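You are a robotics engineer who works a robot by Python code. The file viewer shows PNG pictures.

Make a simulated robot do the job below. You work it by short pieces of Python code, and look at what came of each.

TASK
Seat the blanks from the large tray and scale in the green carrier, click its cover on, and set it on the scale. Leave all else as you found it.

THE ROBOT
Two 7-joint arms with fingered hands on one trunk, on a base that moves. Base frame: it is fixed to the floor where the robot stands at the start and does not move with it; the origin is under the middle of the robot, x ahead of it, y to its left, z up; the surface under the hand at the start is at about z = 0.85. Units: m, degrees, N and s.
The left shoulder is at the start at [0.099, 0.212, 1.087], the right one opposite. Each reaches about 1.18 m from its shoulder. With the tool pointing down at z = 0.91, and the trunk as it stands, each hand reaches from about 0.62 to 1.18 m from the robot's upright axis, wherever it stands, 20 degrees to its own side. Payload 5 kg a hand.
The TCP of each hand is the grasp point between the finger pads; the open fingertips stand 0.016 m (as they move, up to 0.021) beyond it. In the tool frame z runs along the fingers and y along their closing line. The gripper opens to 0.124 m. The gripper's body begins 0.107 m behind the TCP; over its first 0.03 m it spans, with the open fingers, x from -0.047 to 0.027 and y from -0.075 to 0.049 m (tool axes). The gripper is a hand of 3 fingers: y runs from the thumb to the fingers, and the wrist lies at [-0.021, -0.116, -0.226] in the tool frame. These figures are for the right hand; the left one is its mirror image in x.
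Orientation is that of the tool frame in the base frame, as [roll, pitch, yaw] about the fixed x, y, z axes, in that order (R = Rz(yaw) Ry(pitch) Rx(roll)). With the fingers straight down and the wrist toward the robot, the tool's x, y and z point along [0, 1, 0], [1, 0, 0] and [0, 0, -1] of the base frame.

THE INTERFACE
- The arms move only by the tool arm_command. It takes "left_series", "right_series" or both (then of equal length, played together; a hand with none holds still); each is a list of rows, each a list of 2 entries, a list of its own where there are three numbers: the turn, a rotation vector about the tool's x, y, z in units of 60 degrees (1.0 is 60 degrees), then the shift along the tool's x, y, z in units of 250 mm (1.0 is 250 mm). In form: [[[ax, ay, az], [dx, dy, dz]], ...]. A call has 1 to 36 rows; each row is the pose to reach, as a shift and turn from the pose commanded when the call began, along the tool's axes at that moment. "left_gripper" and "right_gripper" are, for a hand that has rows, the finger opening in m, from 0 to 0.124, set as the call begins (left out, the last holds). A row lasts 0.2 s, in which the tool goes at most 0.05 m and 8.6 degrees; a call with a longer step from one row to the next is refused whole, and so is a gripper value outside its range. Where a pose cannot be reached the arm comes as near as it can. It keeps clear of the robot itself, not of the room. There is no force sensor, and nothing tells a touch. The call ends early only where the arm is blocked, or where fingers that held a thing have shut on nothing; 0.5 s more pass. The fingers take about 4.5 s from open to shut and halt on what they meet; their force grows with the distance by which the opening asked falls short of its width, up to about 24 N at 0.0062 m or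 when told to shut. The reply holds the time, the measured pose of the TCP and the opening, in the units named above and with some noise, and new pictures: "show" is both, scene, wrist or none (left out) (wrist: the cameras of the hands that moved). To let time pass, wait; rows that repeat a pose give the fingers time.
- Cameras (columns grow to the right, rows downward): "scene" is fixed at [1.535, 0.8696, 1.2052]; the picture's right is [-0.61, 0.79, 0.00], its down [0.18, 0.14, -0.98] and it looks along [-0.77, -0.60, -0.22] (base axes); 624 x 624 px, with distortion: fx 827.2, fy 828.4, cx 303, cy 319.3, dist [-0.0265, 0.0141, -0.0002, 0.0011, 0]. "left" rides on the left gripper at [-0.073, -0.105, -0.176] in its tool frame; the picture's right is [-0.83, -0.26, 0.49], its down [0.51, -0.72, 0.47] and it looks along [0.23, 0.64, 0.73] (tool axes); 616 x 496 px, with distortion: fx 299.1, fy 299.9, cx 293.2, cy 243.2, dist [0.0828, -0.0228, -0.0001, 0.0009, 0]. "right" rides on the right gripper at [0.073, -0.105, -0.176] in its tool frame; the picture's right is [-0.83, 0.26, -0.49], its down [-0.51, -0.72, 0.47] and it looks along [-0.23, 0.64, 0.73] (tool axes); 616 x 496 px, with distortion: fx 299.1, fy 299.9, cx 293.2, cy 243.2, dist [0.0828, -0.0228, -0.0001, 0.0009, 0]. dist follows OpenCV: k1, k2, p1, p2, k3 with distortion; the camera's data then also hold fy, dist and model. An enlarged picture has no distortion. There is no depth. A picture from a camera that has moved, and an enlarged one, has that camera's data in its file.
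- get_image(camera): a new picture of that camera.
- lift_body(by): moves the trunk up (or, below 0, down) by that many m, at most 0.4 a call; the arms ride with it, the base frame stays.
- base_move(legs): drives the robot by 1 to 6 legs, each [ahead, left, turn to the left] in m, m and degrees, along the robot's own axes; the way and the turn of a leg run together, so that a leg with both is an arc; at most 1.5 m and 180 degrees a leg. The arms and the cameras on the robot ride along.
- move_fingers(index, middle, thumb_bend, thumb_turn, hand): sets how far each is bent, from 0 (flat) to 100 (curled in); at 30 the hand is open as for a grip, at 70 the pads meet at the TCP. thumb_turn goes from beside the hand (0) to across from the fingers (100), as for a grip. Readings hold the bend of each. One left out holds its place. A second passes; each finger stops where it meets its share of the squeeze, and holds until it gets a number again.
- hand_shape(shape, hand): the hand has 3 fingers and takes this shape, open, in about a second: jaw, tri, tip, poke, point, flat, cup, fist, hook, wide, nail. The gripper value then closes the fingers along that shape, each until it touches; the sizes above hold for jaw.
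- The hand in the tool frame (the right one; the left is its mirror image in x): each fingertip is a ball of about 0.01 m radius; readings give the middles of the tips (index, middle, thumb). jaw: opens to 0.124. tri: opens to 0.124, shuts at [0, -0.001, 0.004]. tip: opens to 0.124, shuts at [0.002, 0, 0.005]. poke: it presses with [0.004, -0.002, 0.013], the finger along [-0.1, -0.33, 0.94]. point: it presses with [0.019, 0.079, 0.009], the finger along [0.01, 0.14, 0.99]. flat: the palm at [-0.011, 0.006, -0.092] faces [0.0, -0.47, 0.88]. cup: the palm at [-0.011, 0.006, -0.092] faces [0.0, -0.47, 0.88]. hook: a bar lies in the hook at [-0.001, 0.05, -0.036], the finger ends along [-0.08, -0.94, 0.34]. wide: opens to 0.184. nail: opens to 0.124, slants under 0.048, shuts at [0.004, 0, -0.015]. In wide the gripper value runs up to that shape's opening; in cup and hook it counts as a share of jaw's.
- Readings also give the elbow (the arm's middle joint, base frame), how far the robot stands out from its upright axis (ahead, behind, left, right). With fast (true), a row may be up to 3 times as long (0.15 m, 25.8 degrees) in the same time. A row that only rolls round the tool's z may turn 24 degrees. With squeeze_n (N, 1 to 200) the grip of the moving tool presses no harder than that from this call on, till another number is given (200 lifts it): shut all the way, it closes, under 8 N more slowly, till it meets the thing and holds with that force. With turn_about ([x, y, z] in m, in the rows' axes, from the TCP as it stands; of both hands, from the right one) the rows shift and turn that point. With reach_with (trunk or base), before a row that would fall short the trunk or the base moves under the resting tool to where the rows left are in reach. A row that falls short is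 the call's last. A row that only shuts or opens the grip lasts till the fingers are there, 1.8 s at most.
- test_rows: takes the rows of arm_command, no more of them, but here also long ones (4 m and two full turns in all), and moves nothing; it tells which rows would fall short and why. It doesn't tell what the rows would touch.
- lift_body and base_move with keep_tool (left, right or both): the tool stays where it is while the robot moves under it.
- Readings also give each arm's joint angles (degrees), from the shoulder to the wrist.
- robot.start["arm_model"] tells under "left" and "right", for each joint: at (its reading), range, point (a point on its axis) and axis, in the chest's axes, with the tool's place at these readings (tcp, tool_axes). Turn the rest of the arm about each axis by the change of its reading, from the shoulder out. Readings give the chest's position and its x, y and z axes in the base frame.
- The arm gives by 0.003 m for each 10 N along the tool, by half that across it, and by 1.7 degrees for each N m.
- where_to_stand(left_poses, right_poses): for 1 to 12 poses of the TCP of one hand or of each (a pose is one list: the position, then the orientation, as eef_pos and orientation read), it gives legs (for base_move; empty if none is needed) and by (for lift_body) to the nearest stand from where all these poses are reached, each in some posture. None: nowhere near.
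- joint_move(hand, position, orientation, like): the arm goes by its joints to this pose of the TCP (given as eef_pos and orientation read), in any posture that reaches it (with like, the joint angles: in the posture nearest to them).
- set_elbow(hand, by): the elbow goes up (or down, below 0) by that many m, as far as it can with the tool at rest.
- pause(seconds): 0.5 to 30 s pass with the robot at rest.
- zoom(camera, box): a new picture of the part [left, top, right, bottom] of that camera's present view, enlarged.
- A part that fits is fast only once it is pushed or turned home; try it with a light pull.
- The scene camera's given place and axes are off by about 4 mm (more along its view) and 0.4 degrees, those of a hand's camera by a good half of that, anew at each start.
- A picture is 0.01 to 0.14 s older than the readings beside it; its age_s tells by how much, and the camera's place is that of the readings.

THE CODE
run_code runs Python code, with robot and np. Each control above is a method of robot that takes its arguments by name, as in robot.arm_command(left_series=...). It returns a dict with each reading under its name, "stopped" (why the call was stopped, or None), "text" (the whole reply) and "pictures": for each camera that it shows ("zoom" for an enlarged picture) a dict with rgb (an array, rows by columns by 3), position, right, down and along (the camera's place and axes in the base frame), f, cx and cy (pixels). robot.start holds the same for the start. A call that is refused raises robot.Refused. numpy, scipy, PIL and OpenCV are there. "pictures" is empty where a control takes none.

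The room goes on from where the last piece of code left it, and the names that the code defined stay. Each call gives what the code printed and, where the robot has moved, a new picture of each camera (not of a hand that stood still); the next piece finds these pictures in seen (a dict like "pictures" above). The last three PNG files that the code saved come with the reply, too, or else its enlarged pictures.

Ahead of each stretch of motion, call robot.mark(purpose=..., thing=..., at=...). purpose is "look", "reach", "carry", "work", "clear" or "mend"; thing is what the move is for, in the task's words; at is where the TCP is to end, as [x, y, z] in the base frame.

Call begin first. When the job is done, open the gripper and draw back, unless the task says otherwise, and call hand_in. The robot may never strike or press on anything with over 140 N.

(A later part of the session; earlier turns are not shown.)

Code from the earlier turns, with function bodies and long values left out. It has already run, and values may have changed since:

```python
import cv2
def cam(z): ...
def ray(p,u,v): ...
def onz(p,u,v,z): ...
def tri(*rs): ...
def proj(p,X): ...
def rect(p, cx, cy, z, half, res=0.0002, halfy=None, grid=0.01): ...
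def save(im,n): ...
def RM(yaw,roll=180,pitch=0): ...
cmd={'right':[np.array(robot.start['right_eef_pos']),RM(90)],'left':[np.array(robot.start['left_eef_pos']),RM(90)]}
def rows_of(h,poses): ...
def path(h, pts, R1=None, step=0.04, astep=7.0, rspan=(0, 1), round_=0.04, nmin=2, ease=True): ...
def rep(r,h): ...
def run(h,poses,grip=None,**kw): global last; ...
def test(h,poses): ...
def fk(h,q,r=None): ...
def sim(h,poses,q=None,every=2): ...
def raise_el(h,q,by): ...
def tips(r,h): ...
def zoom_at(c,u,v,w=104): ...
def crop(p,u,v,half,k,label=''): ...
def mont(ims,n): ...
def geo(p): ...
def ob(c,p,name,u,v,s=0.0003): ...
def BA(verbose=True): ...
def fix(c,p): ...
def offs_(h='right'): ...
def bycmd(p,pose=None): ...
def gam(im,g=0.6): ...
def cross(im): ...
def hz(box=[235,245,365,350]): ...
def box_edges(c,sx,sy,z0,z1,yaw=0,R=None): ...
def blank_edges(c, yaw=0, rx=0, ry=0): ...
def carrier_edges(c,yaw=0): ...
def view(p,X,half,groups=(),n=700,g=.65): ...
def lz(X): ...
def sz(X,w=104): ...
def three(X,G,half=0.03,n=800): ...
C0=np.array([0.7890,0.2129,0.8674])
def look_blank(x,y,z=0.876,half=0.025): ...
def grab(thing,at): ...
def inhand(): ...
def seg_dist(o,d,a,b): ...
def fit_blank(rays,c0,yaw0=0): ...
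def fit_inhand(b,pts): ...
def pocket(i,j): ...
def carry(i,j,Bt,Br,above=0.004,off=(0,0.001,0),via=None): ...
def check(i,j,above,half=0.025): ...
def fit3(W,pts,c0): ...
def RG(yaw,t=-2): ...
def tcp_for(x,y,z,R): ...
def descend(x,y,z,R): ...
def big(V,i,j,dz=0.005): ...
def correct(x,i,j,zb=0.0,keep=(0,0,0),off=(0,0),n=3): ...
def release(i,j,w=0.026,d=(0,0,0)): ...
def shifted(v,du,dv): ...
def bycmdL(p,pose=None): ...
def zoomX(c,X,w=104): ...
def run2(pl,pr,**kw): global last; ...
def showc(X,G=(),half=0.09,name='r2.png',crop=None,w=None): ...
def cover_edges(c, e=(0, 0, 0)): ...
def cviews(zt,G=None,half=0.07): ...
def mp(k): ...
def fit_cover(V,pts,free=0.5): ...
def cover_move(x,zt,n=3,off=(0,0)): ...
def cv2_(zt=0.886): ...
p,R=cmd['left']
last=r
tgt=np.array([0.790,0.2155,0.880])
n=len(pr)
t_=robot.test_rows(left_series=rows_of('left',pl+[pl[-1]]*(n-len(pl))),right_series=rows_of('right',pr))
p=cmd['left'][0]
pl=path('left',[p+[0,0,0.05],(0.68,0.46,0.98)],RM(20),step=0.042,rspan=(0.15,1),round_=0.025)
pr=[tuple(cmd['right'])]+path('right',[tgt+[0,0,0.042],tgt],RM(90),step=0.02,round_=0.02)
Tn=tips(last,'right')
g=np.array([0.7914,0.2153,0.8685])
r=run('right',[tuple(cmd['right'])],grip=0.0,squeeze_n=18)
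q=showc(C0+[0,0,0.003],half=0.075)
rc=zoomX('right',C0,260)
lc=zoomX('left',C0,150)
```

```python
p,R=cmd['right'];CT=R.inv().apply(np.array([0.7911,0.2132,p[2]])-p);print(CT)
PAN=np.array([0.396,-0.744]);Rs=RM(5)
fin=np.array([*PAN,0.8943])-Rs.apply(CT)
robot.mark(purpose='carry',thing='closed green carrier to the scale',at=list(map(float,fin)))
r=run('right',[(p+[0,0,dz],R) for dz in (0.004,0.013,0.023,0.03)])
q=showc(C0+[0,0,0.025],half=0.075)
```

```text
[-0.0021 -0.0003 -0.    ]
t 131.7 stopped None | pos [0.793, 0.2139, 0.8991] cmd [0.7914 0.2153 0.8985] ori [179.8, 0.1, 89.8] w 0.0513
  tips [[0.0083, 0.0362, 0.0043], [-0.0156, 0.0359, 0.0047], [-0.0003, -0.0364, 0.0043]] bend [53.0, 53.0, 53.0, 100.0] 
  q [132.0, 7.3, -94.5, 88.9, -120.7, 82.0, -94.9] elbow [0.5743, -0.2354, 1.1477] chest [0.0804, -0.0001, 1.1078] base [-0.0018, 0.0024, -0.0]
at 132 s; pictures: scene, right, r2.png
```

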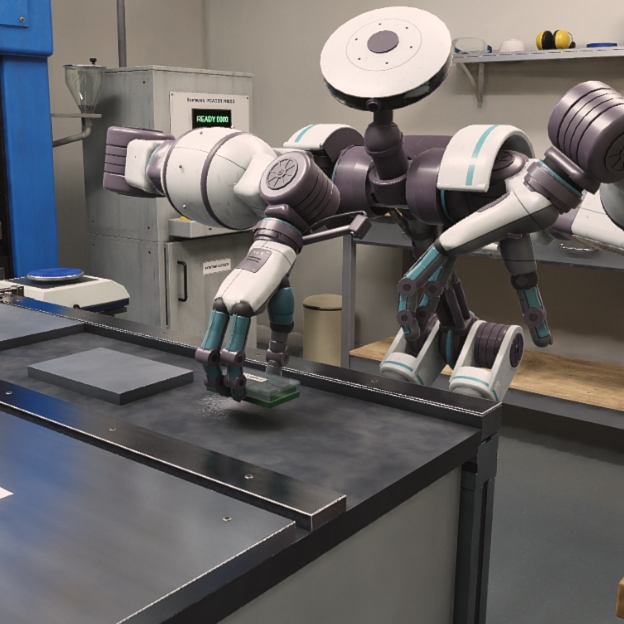

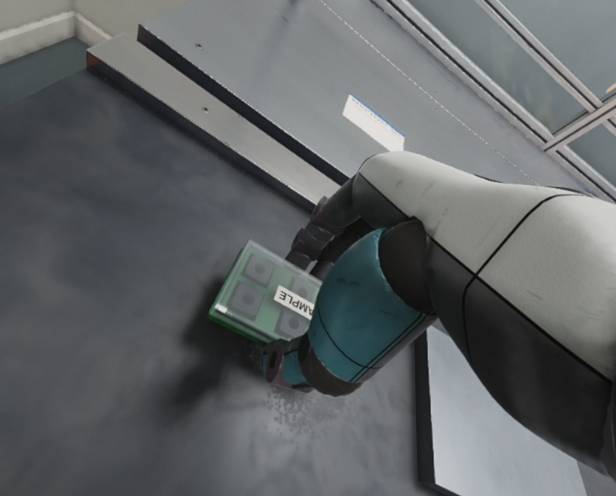

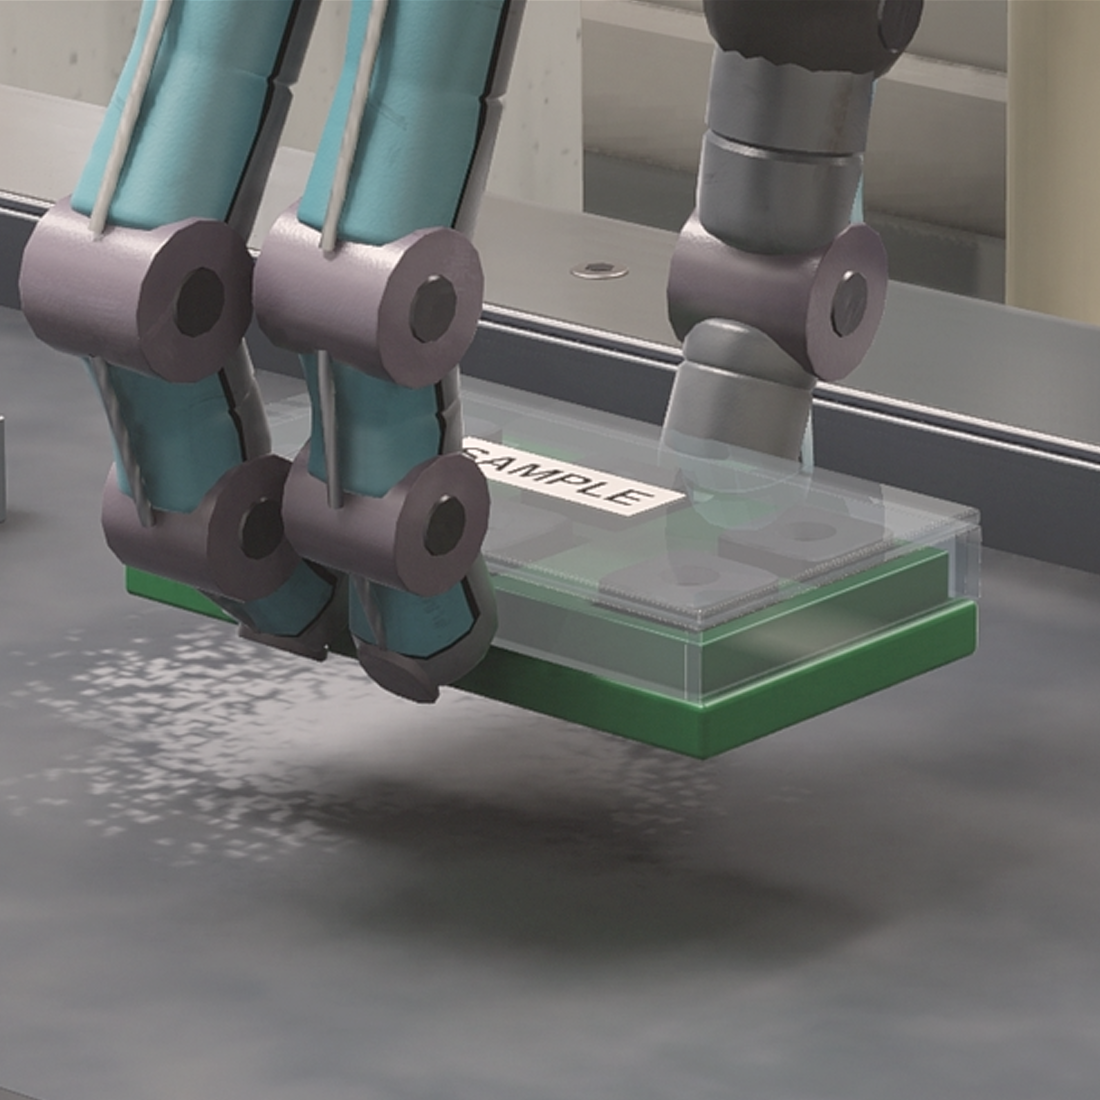

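```python
p,R=cmd['right'];tgt=fin+[0,0,0.007]
ps=path('right',[p+[-0.015,-0.04,0.05],tgt+[0.012,0.03,0.06],tgt+[0,0,0.003]],Rs,step=0.038,rspan=(0.03,0.97),round_=0.07)+[(tgt,Rs)]
print(len(ps));sim('right',ps,every=7);t_=test('right',ps)
if 'every row' in t_['text']:
    r=run('right',ps)
    XP=np.array([*PAN,0.89])
    q=showc(XP,half=0.09)
    rc=zoomX('right',XP,300)
    save(np.hstack([cross(gam(rect(rc,*PAN,z,0.08,0.00025,grid=0.02),.8)) for z in (0.8775,0.9061)]),'r1.png')
```

```text
32
[0.7897 0.2107 0.9043] elbow [ 0.5724 -0.241   1.1498] q [ 132.    8.  -94.   90. -120.   82.  -95.]
[ 0.702  -0.0053  0.9511] elbow [ 0.5175 -0.4257  1.181 ] q [ 137.   31.  -93.  117. -116.   98.  -77.]
[ 0.6011 -0.2504  0.9546] elbow [ 0.3569 -0.6094  1.1613] q [ 140.   60.  -93.  136. -112.  107.  -69.]
[ 0.5001 -0.4955  0.9582] elbow [ 0.1049 -0.6914  1.0972] q [ 143.   93.  -93.  139. -117.  110.  -80.]
[ 0.4037 -0.7302  0.9307] elbow [-0.0554 -0.6645  1.0506] q [ 142.  114.  -93.  124. -127.  105.  -93.]
[ 0.3981 -0.7441  0.9013] elbow [-0.0683 -0.6597  1.048 ] q [ 141.  115.  -96.  124. -128.  100.  -93.]
every row is in reach
right fingertips at the last pose, as now bent (base frame): [[0.41, -0.781, 0.896], [0.386, -0.783, 0.896], [0.396, -0.709, 0.897]]
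t 138.5 stopped None | pos [0.3992, -0.7462, 0.9009] cmd [ 0.3981 -0.7441  0.9013] ori [179.8, -0.1, 5.2] w 0.0513
  tips [[0.0083, 0.0362, 0.0043], [-0.0156, 0.0359, 0.0047], [-0.0003, -0.0364, 0.0043]] bend [53.0, 53.0, 54.0, 100.0] 
  q [132.2, 115.1, -90.2, 123.5, -126.6, 96.9, -91.3] elbow [-0.0764, -0.6601, 1.0754] chest [0.0809, -0.0014, 1.1084] base [-0.0018, 0.0024, -0.0]
at 138 s; pictures: scene, right, r2.png, r1.png
```

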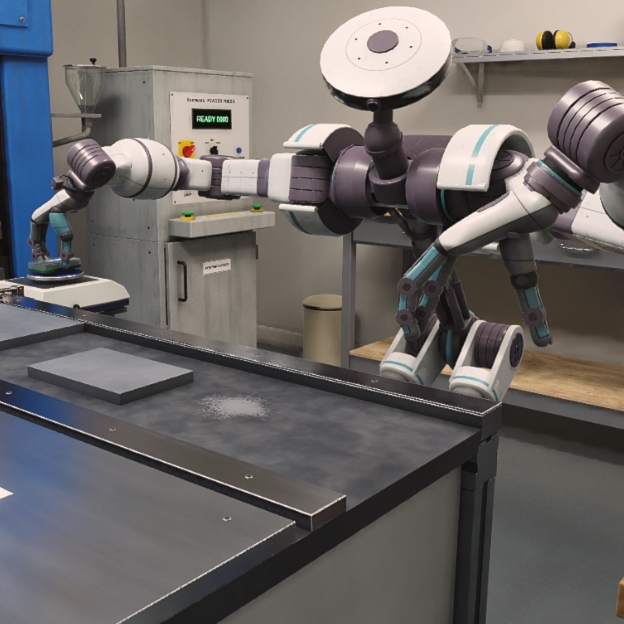

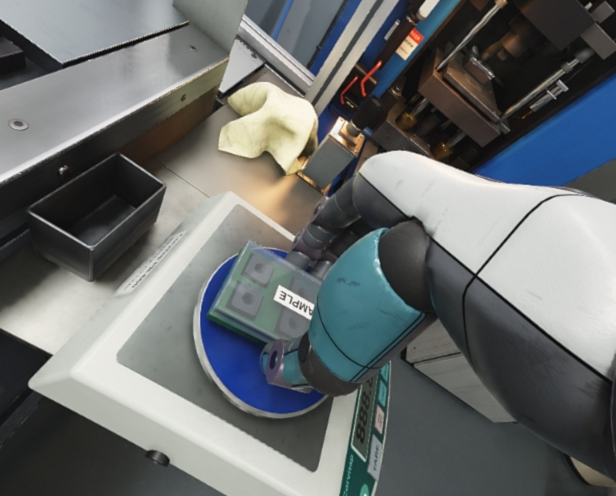

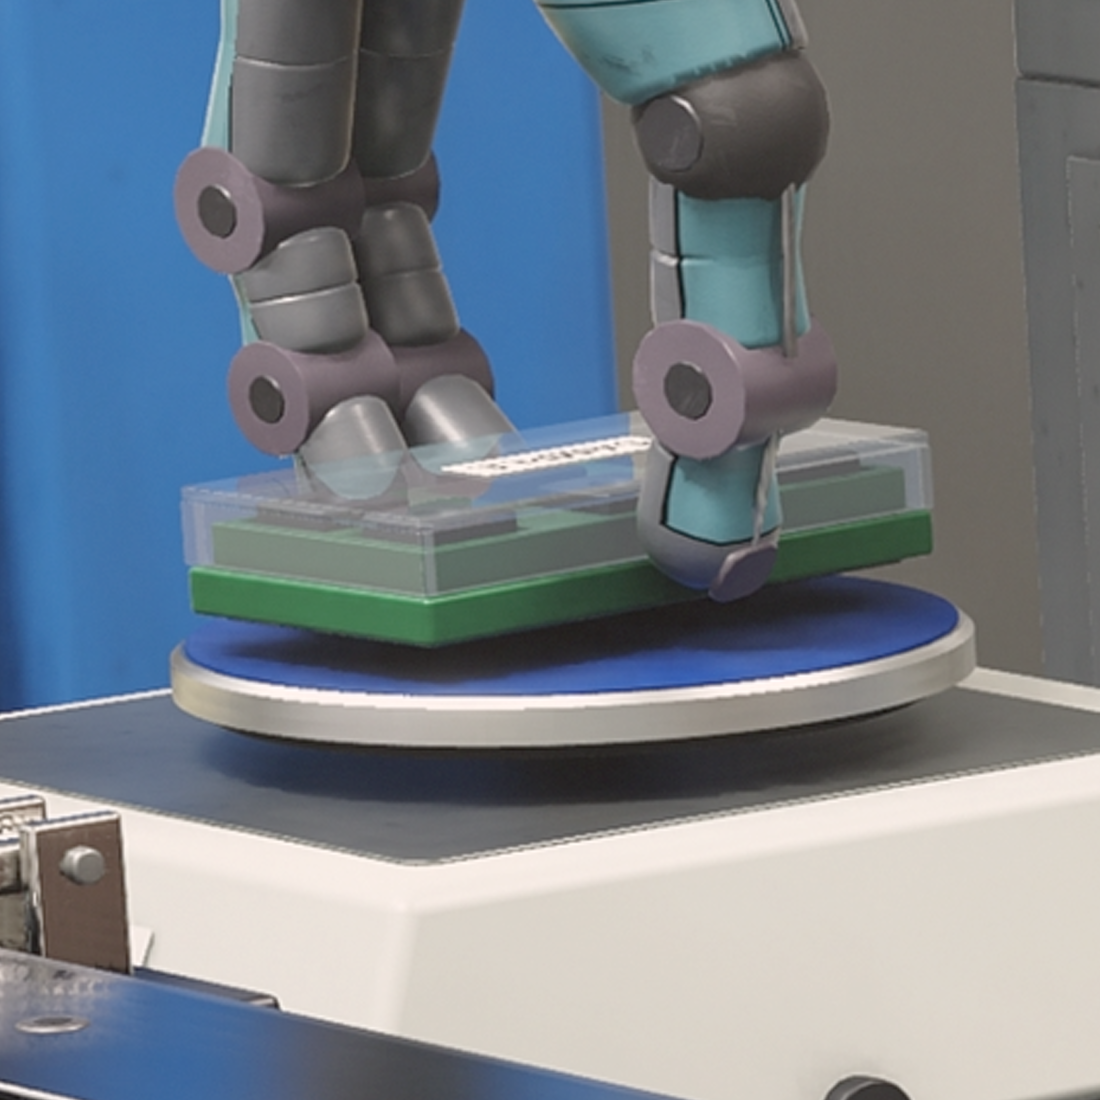

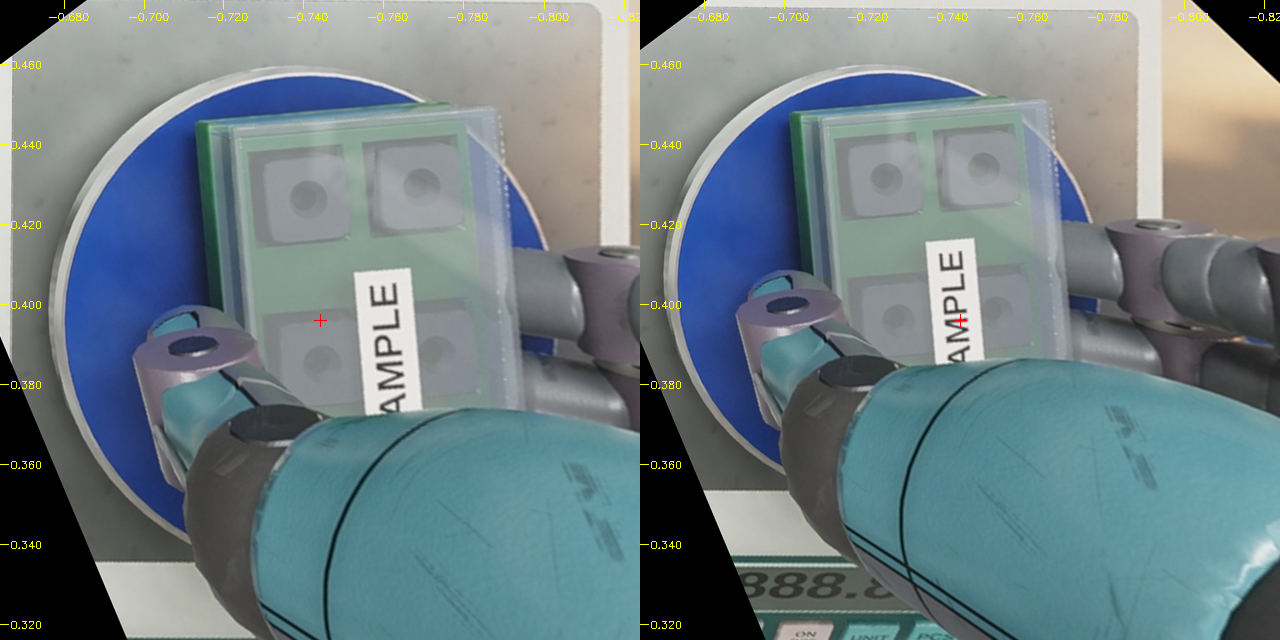

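```python
p,R=cmd['right']
r=run('right',[(p+d,R) for d in (np.array([0,0.0018,-0.003]),np.array([0,0.0022,-0.006]),np.array([0,0.0022,-0.0082]))])
q=showc(XP,half=0.09)
```

```text
t 139.3 stopped None | pos [0.3993, -0.7441, 0.8947] cmd [ 0.3981 -0.7419  0.8931] ori [179.7, -0.1, 5.2] w 0.0513
  tips [[0.0083, 0.0362, 0.0043], [-0.0156, 0.0359, 0.0047], [-0.0004, -0.0371, 0.0034]] bend [53.0, 53.0, 53.0, 100.0] 
  q [131.7, 115.2, -90.8, 123.7, -127.0, 96.2, -90.5] elbow [-0.0735, -0.6572, 1.081] chest [0.08, 0.0003, 1.1086] base [-0.0018, 0.0024, -0.0]
at 139 s; pictures: scene, right, r2.png
```

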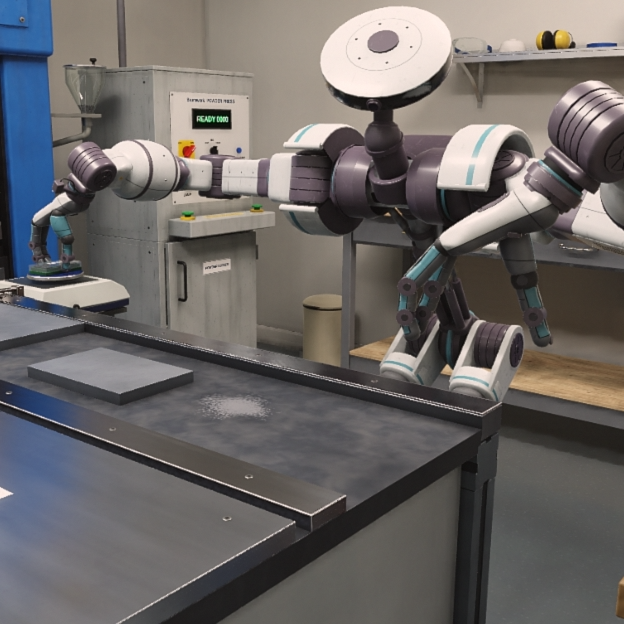

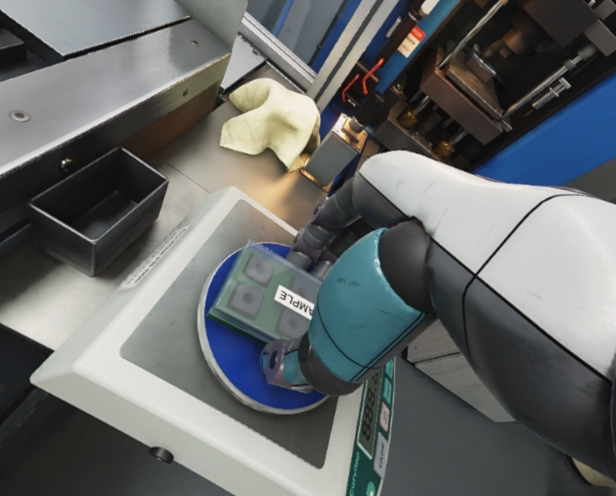

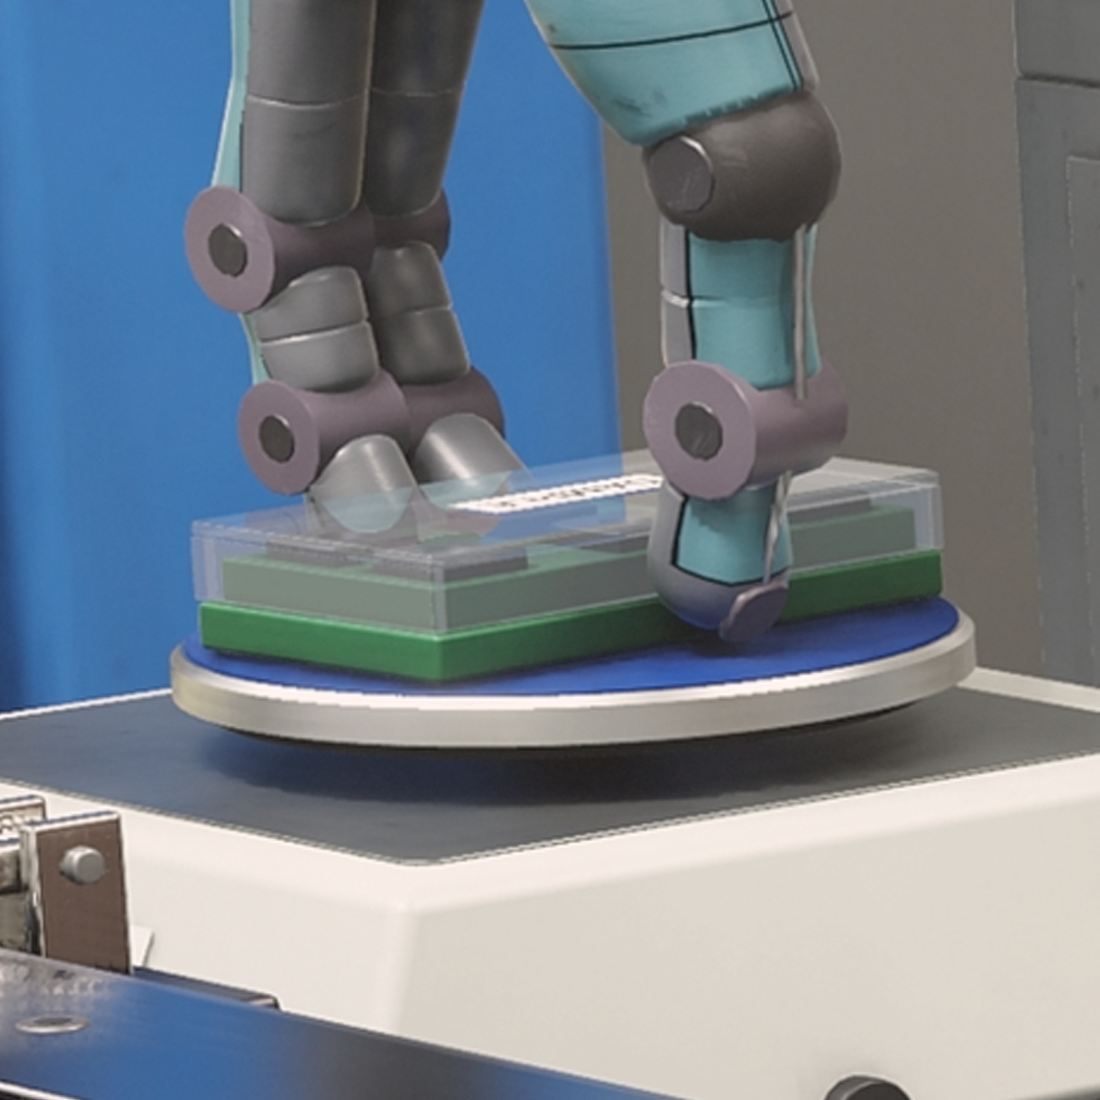

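```python
p,R=cmd['right']
r=run('right',[(p+[0,0,-0.0011],R)])
p,R=cmd['right']
robot.mark(purpose='clear',thing='closed green carrier on the scale',at=[0.42,-0.66,1.02])
r=run('right',[(p,R)],grip=0.085)
if r['right_grip_width']>0.072:
    r=run('right',path('right',[p+[0,0,0.06],(0.42,-0.66,1.02)],RM(20),step=0.03,rspan=(0.3,1),round_=0.03),grip=0.11)
q=showc(XP,half=0.09)
rc=zoomX('right',XP,200);save(cv2.resize(gam(rc['rgb'],.8),None,fx=1.7,fy=1.7,interpolation=cv2.INTER_CUBIC),'r1.png')
```

```text
t 139.7 stopped None | pos [0.3993, -0.7442, 0.8944] cmd [ 0.3981 -0.7419  0.892 ] ori [179.7, -0.2, 5.2] w 0.0513
  tips [[0.0083, 0.0362, 0.0043], [-0.0156, 0.0359, 0.0047], [-0.0004, -0.0371, 0.0034]] bend [53.0, 53.0, 53.0, 100.0] 
  q [131.6, 115.2, -90.8, 123.7, -127.0, 96.1, -90.4] elbow [-0.0735, -0.6572, 1.081] chest [0.0801, 0.0002, 1.1085] base [-0.0018, 0.0024, -0.0]
t 141.3 stopped None | pos [0.398, -0.7439, 0.8923] cmd [ 0.3981 -0.7419  0.892 ] ori [179.8, -0.1, 5.2] w 0.0861
  tips [[0.008, 0.0548, 0.0051], [-0.0158, 0.0524, 0.0055], [0.0007, -0.0538, 0.0026]] bend [41.0, 42.0, 42.0, 99.0] 
  q [131.5, 115.2, -91.1, 123.8, -127.1, 95.9, -90.3] elbow [-0.0774, -0.6599, 1.0794] chest [0.0803, 0.0001, 1.1085] base [-0.0018, 0.0024, -0.0]
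t 143.3 stopped None | pos [0.4205, -0.6606, 1.0198] cmd [ 0.42 -0.66  1.02] ori [179.8, -0.3, 20.2] w 0.1101
  tips [[0.0079, 0.0636, 0.0043], [-0.0157, 0.0646, 0.005], [-0.0002, -0.0666, 0.0035]] bend [34.0, 34.0, 35.0, 98.0] 
  q [128.6, 111.2, -70.4, 129.4, -114.8, 103.9, -100.8] elbow [-0.0455, -0.6715, 1.1003] chest [0.0803, 0.0, 1.1081] base [-0.0018, 0.0024, -0.0]
at 143 s; pictures: scene, right, r2.png, r1.png
```

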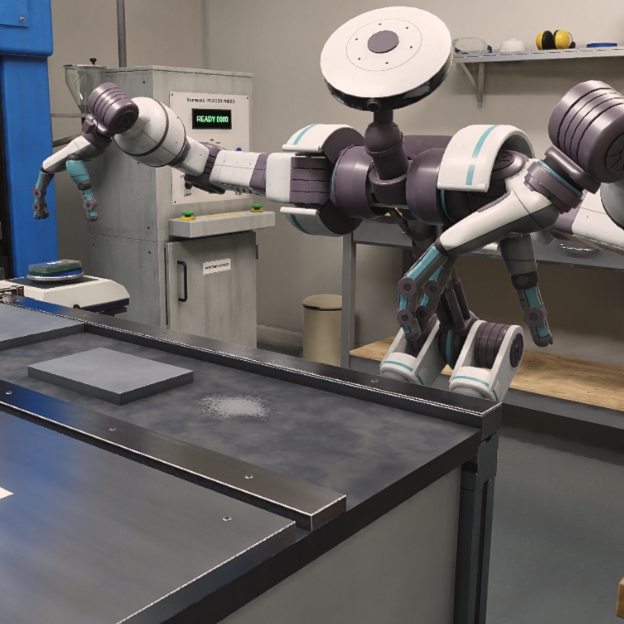

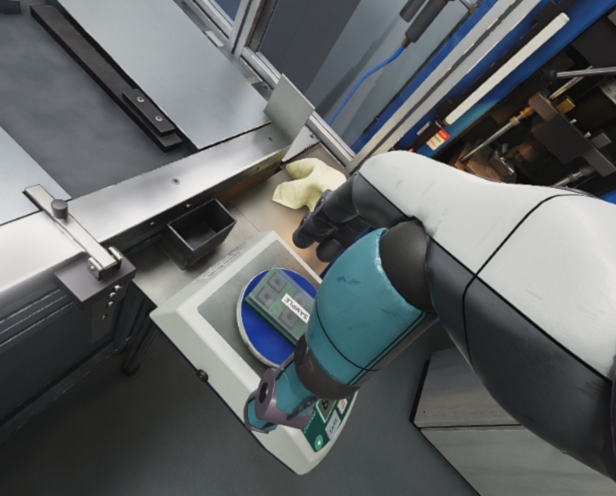

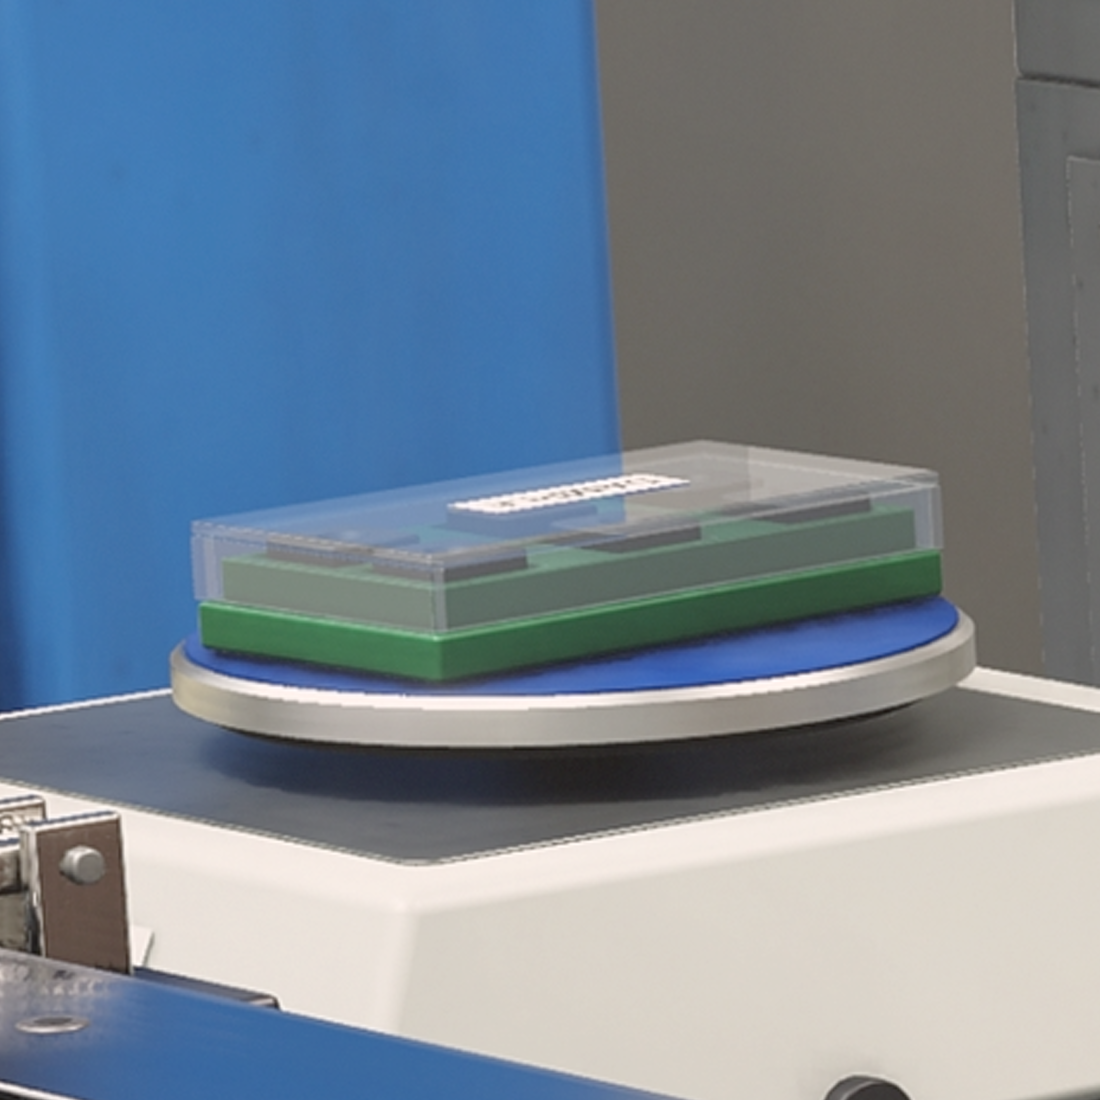

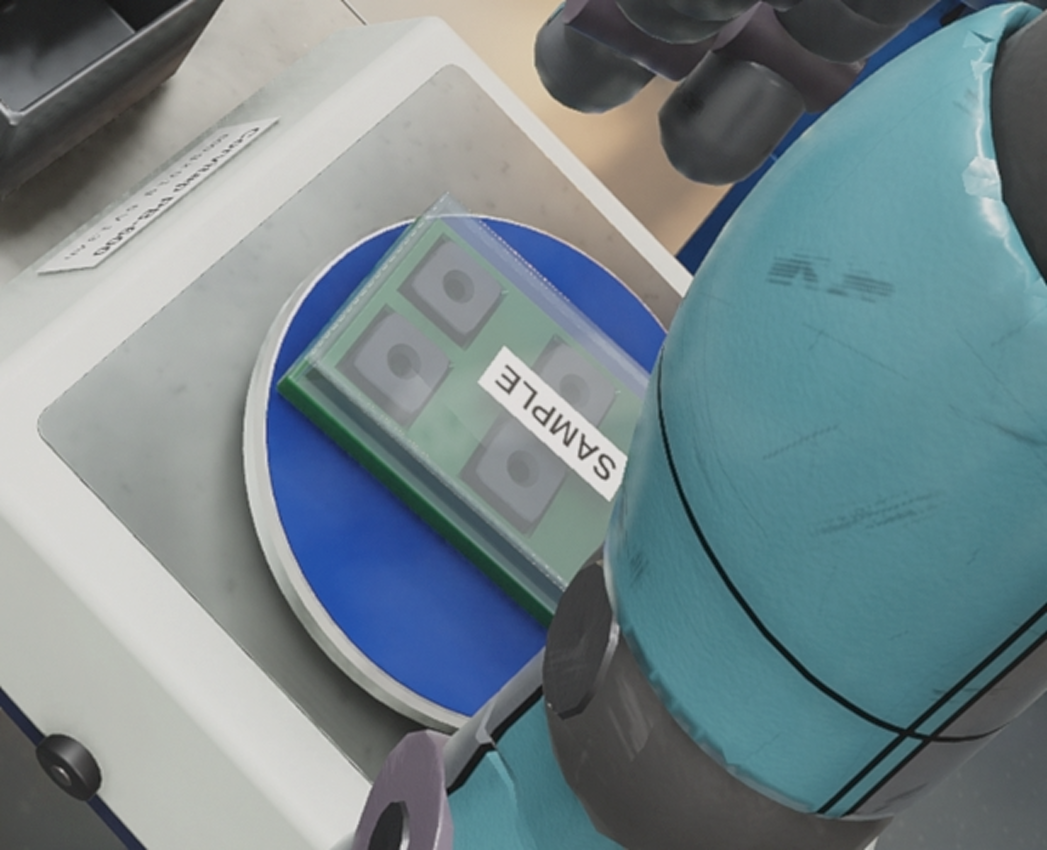

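```python
from PIL import Image
r = robot.get_image(camera="scene")
Image.fromarray(r["pictures"]["scene"]["rgb"]).resize((1248,1248), Image.LANCZOS).save("final_scene.png")
r2 = robot.get_image(camera="right")
Image.fromarray(r2["pictures"]["right"]["rgb"]).resize((1232,992), Image.LANCZOS).save("final_right.png")
print(r["text"][:1500])
```

```text
taken
at 143 s; pictures: final_scene.png, final_right.png
```

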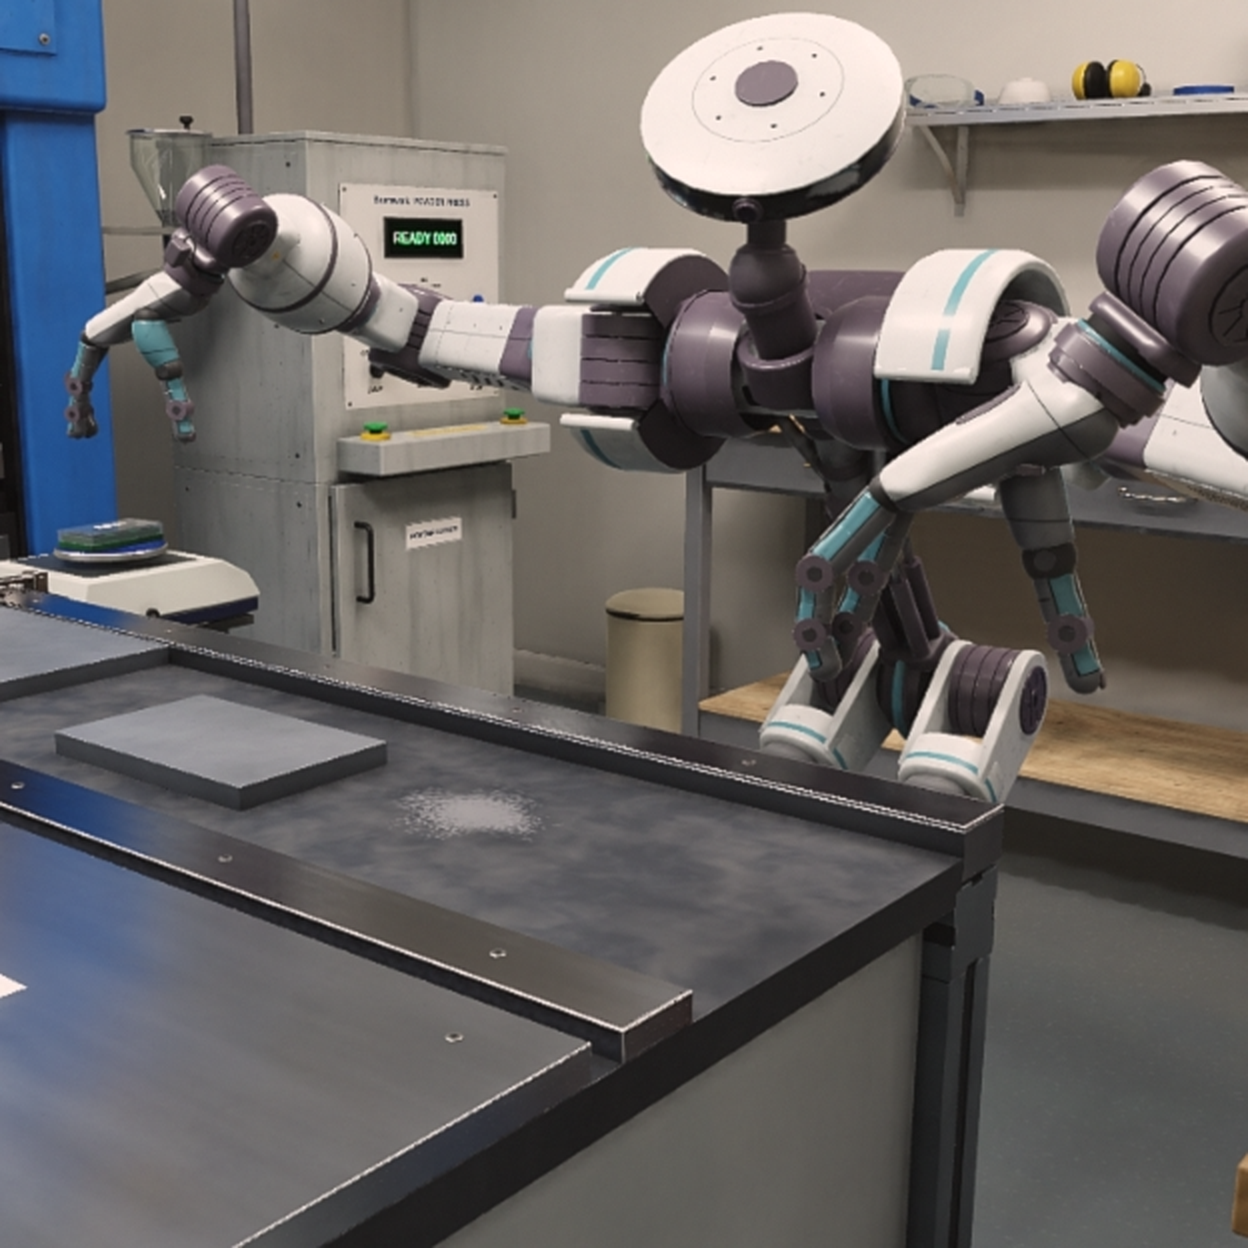

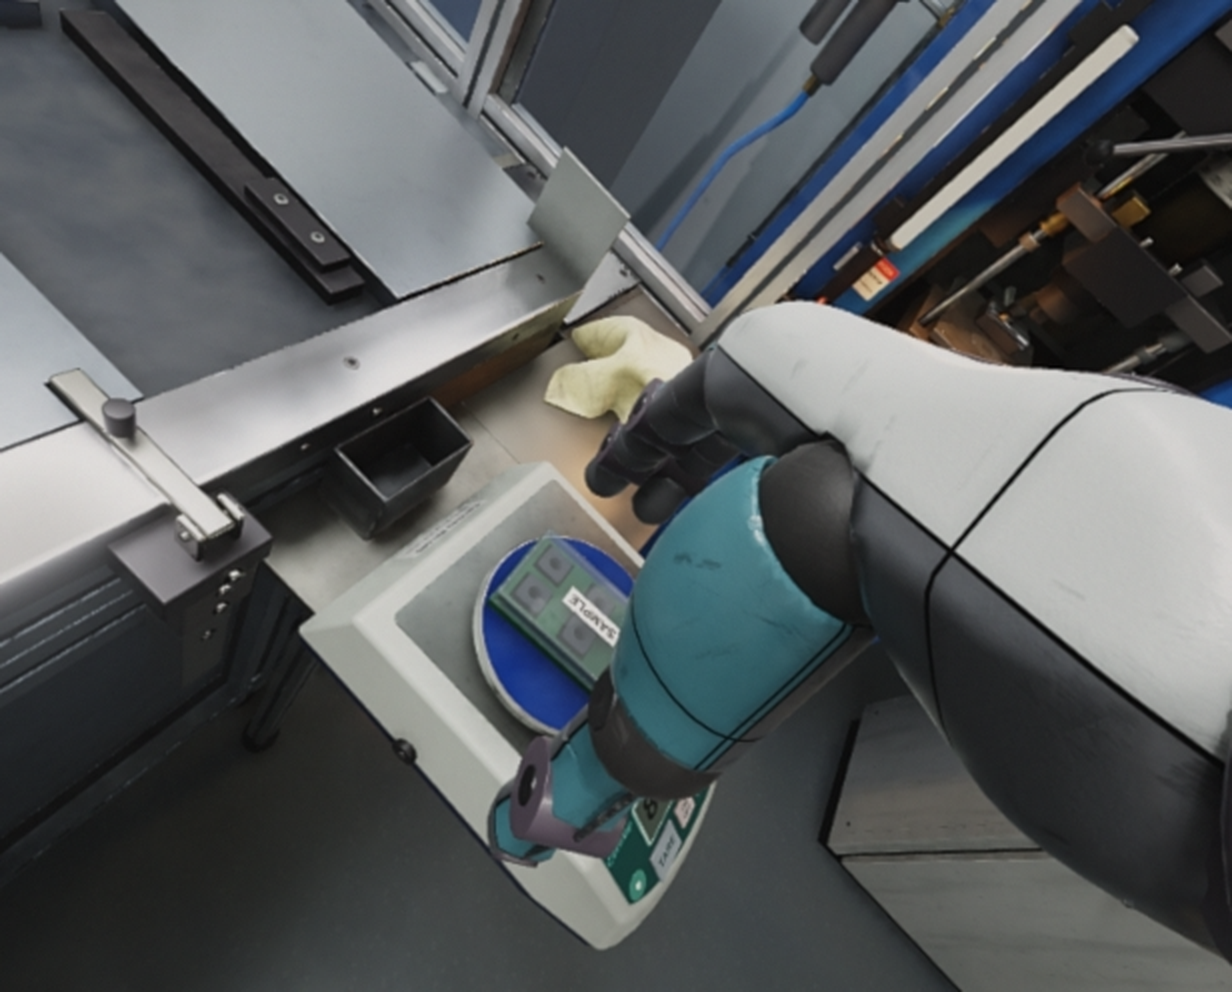

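Request:
hand_in()

```text
Handed in.
```

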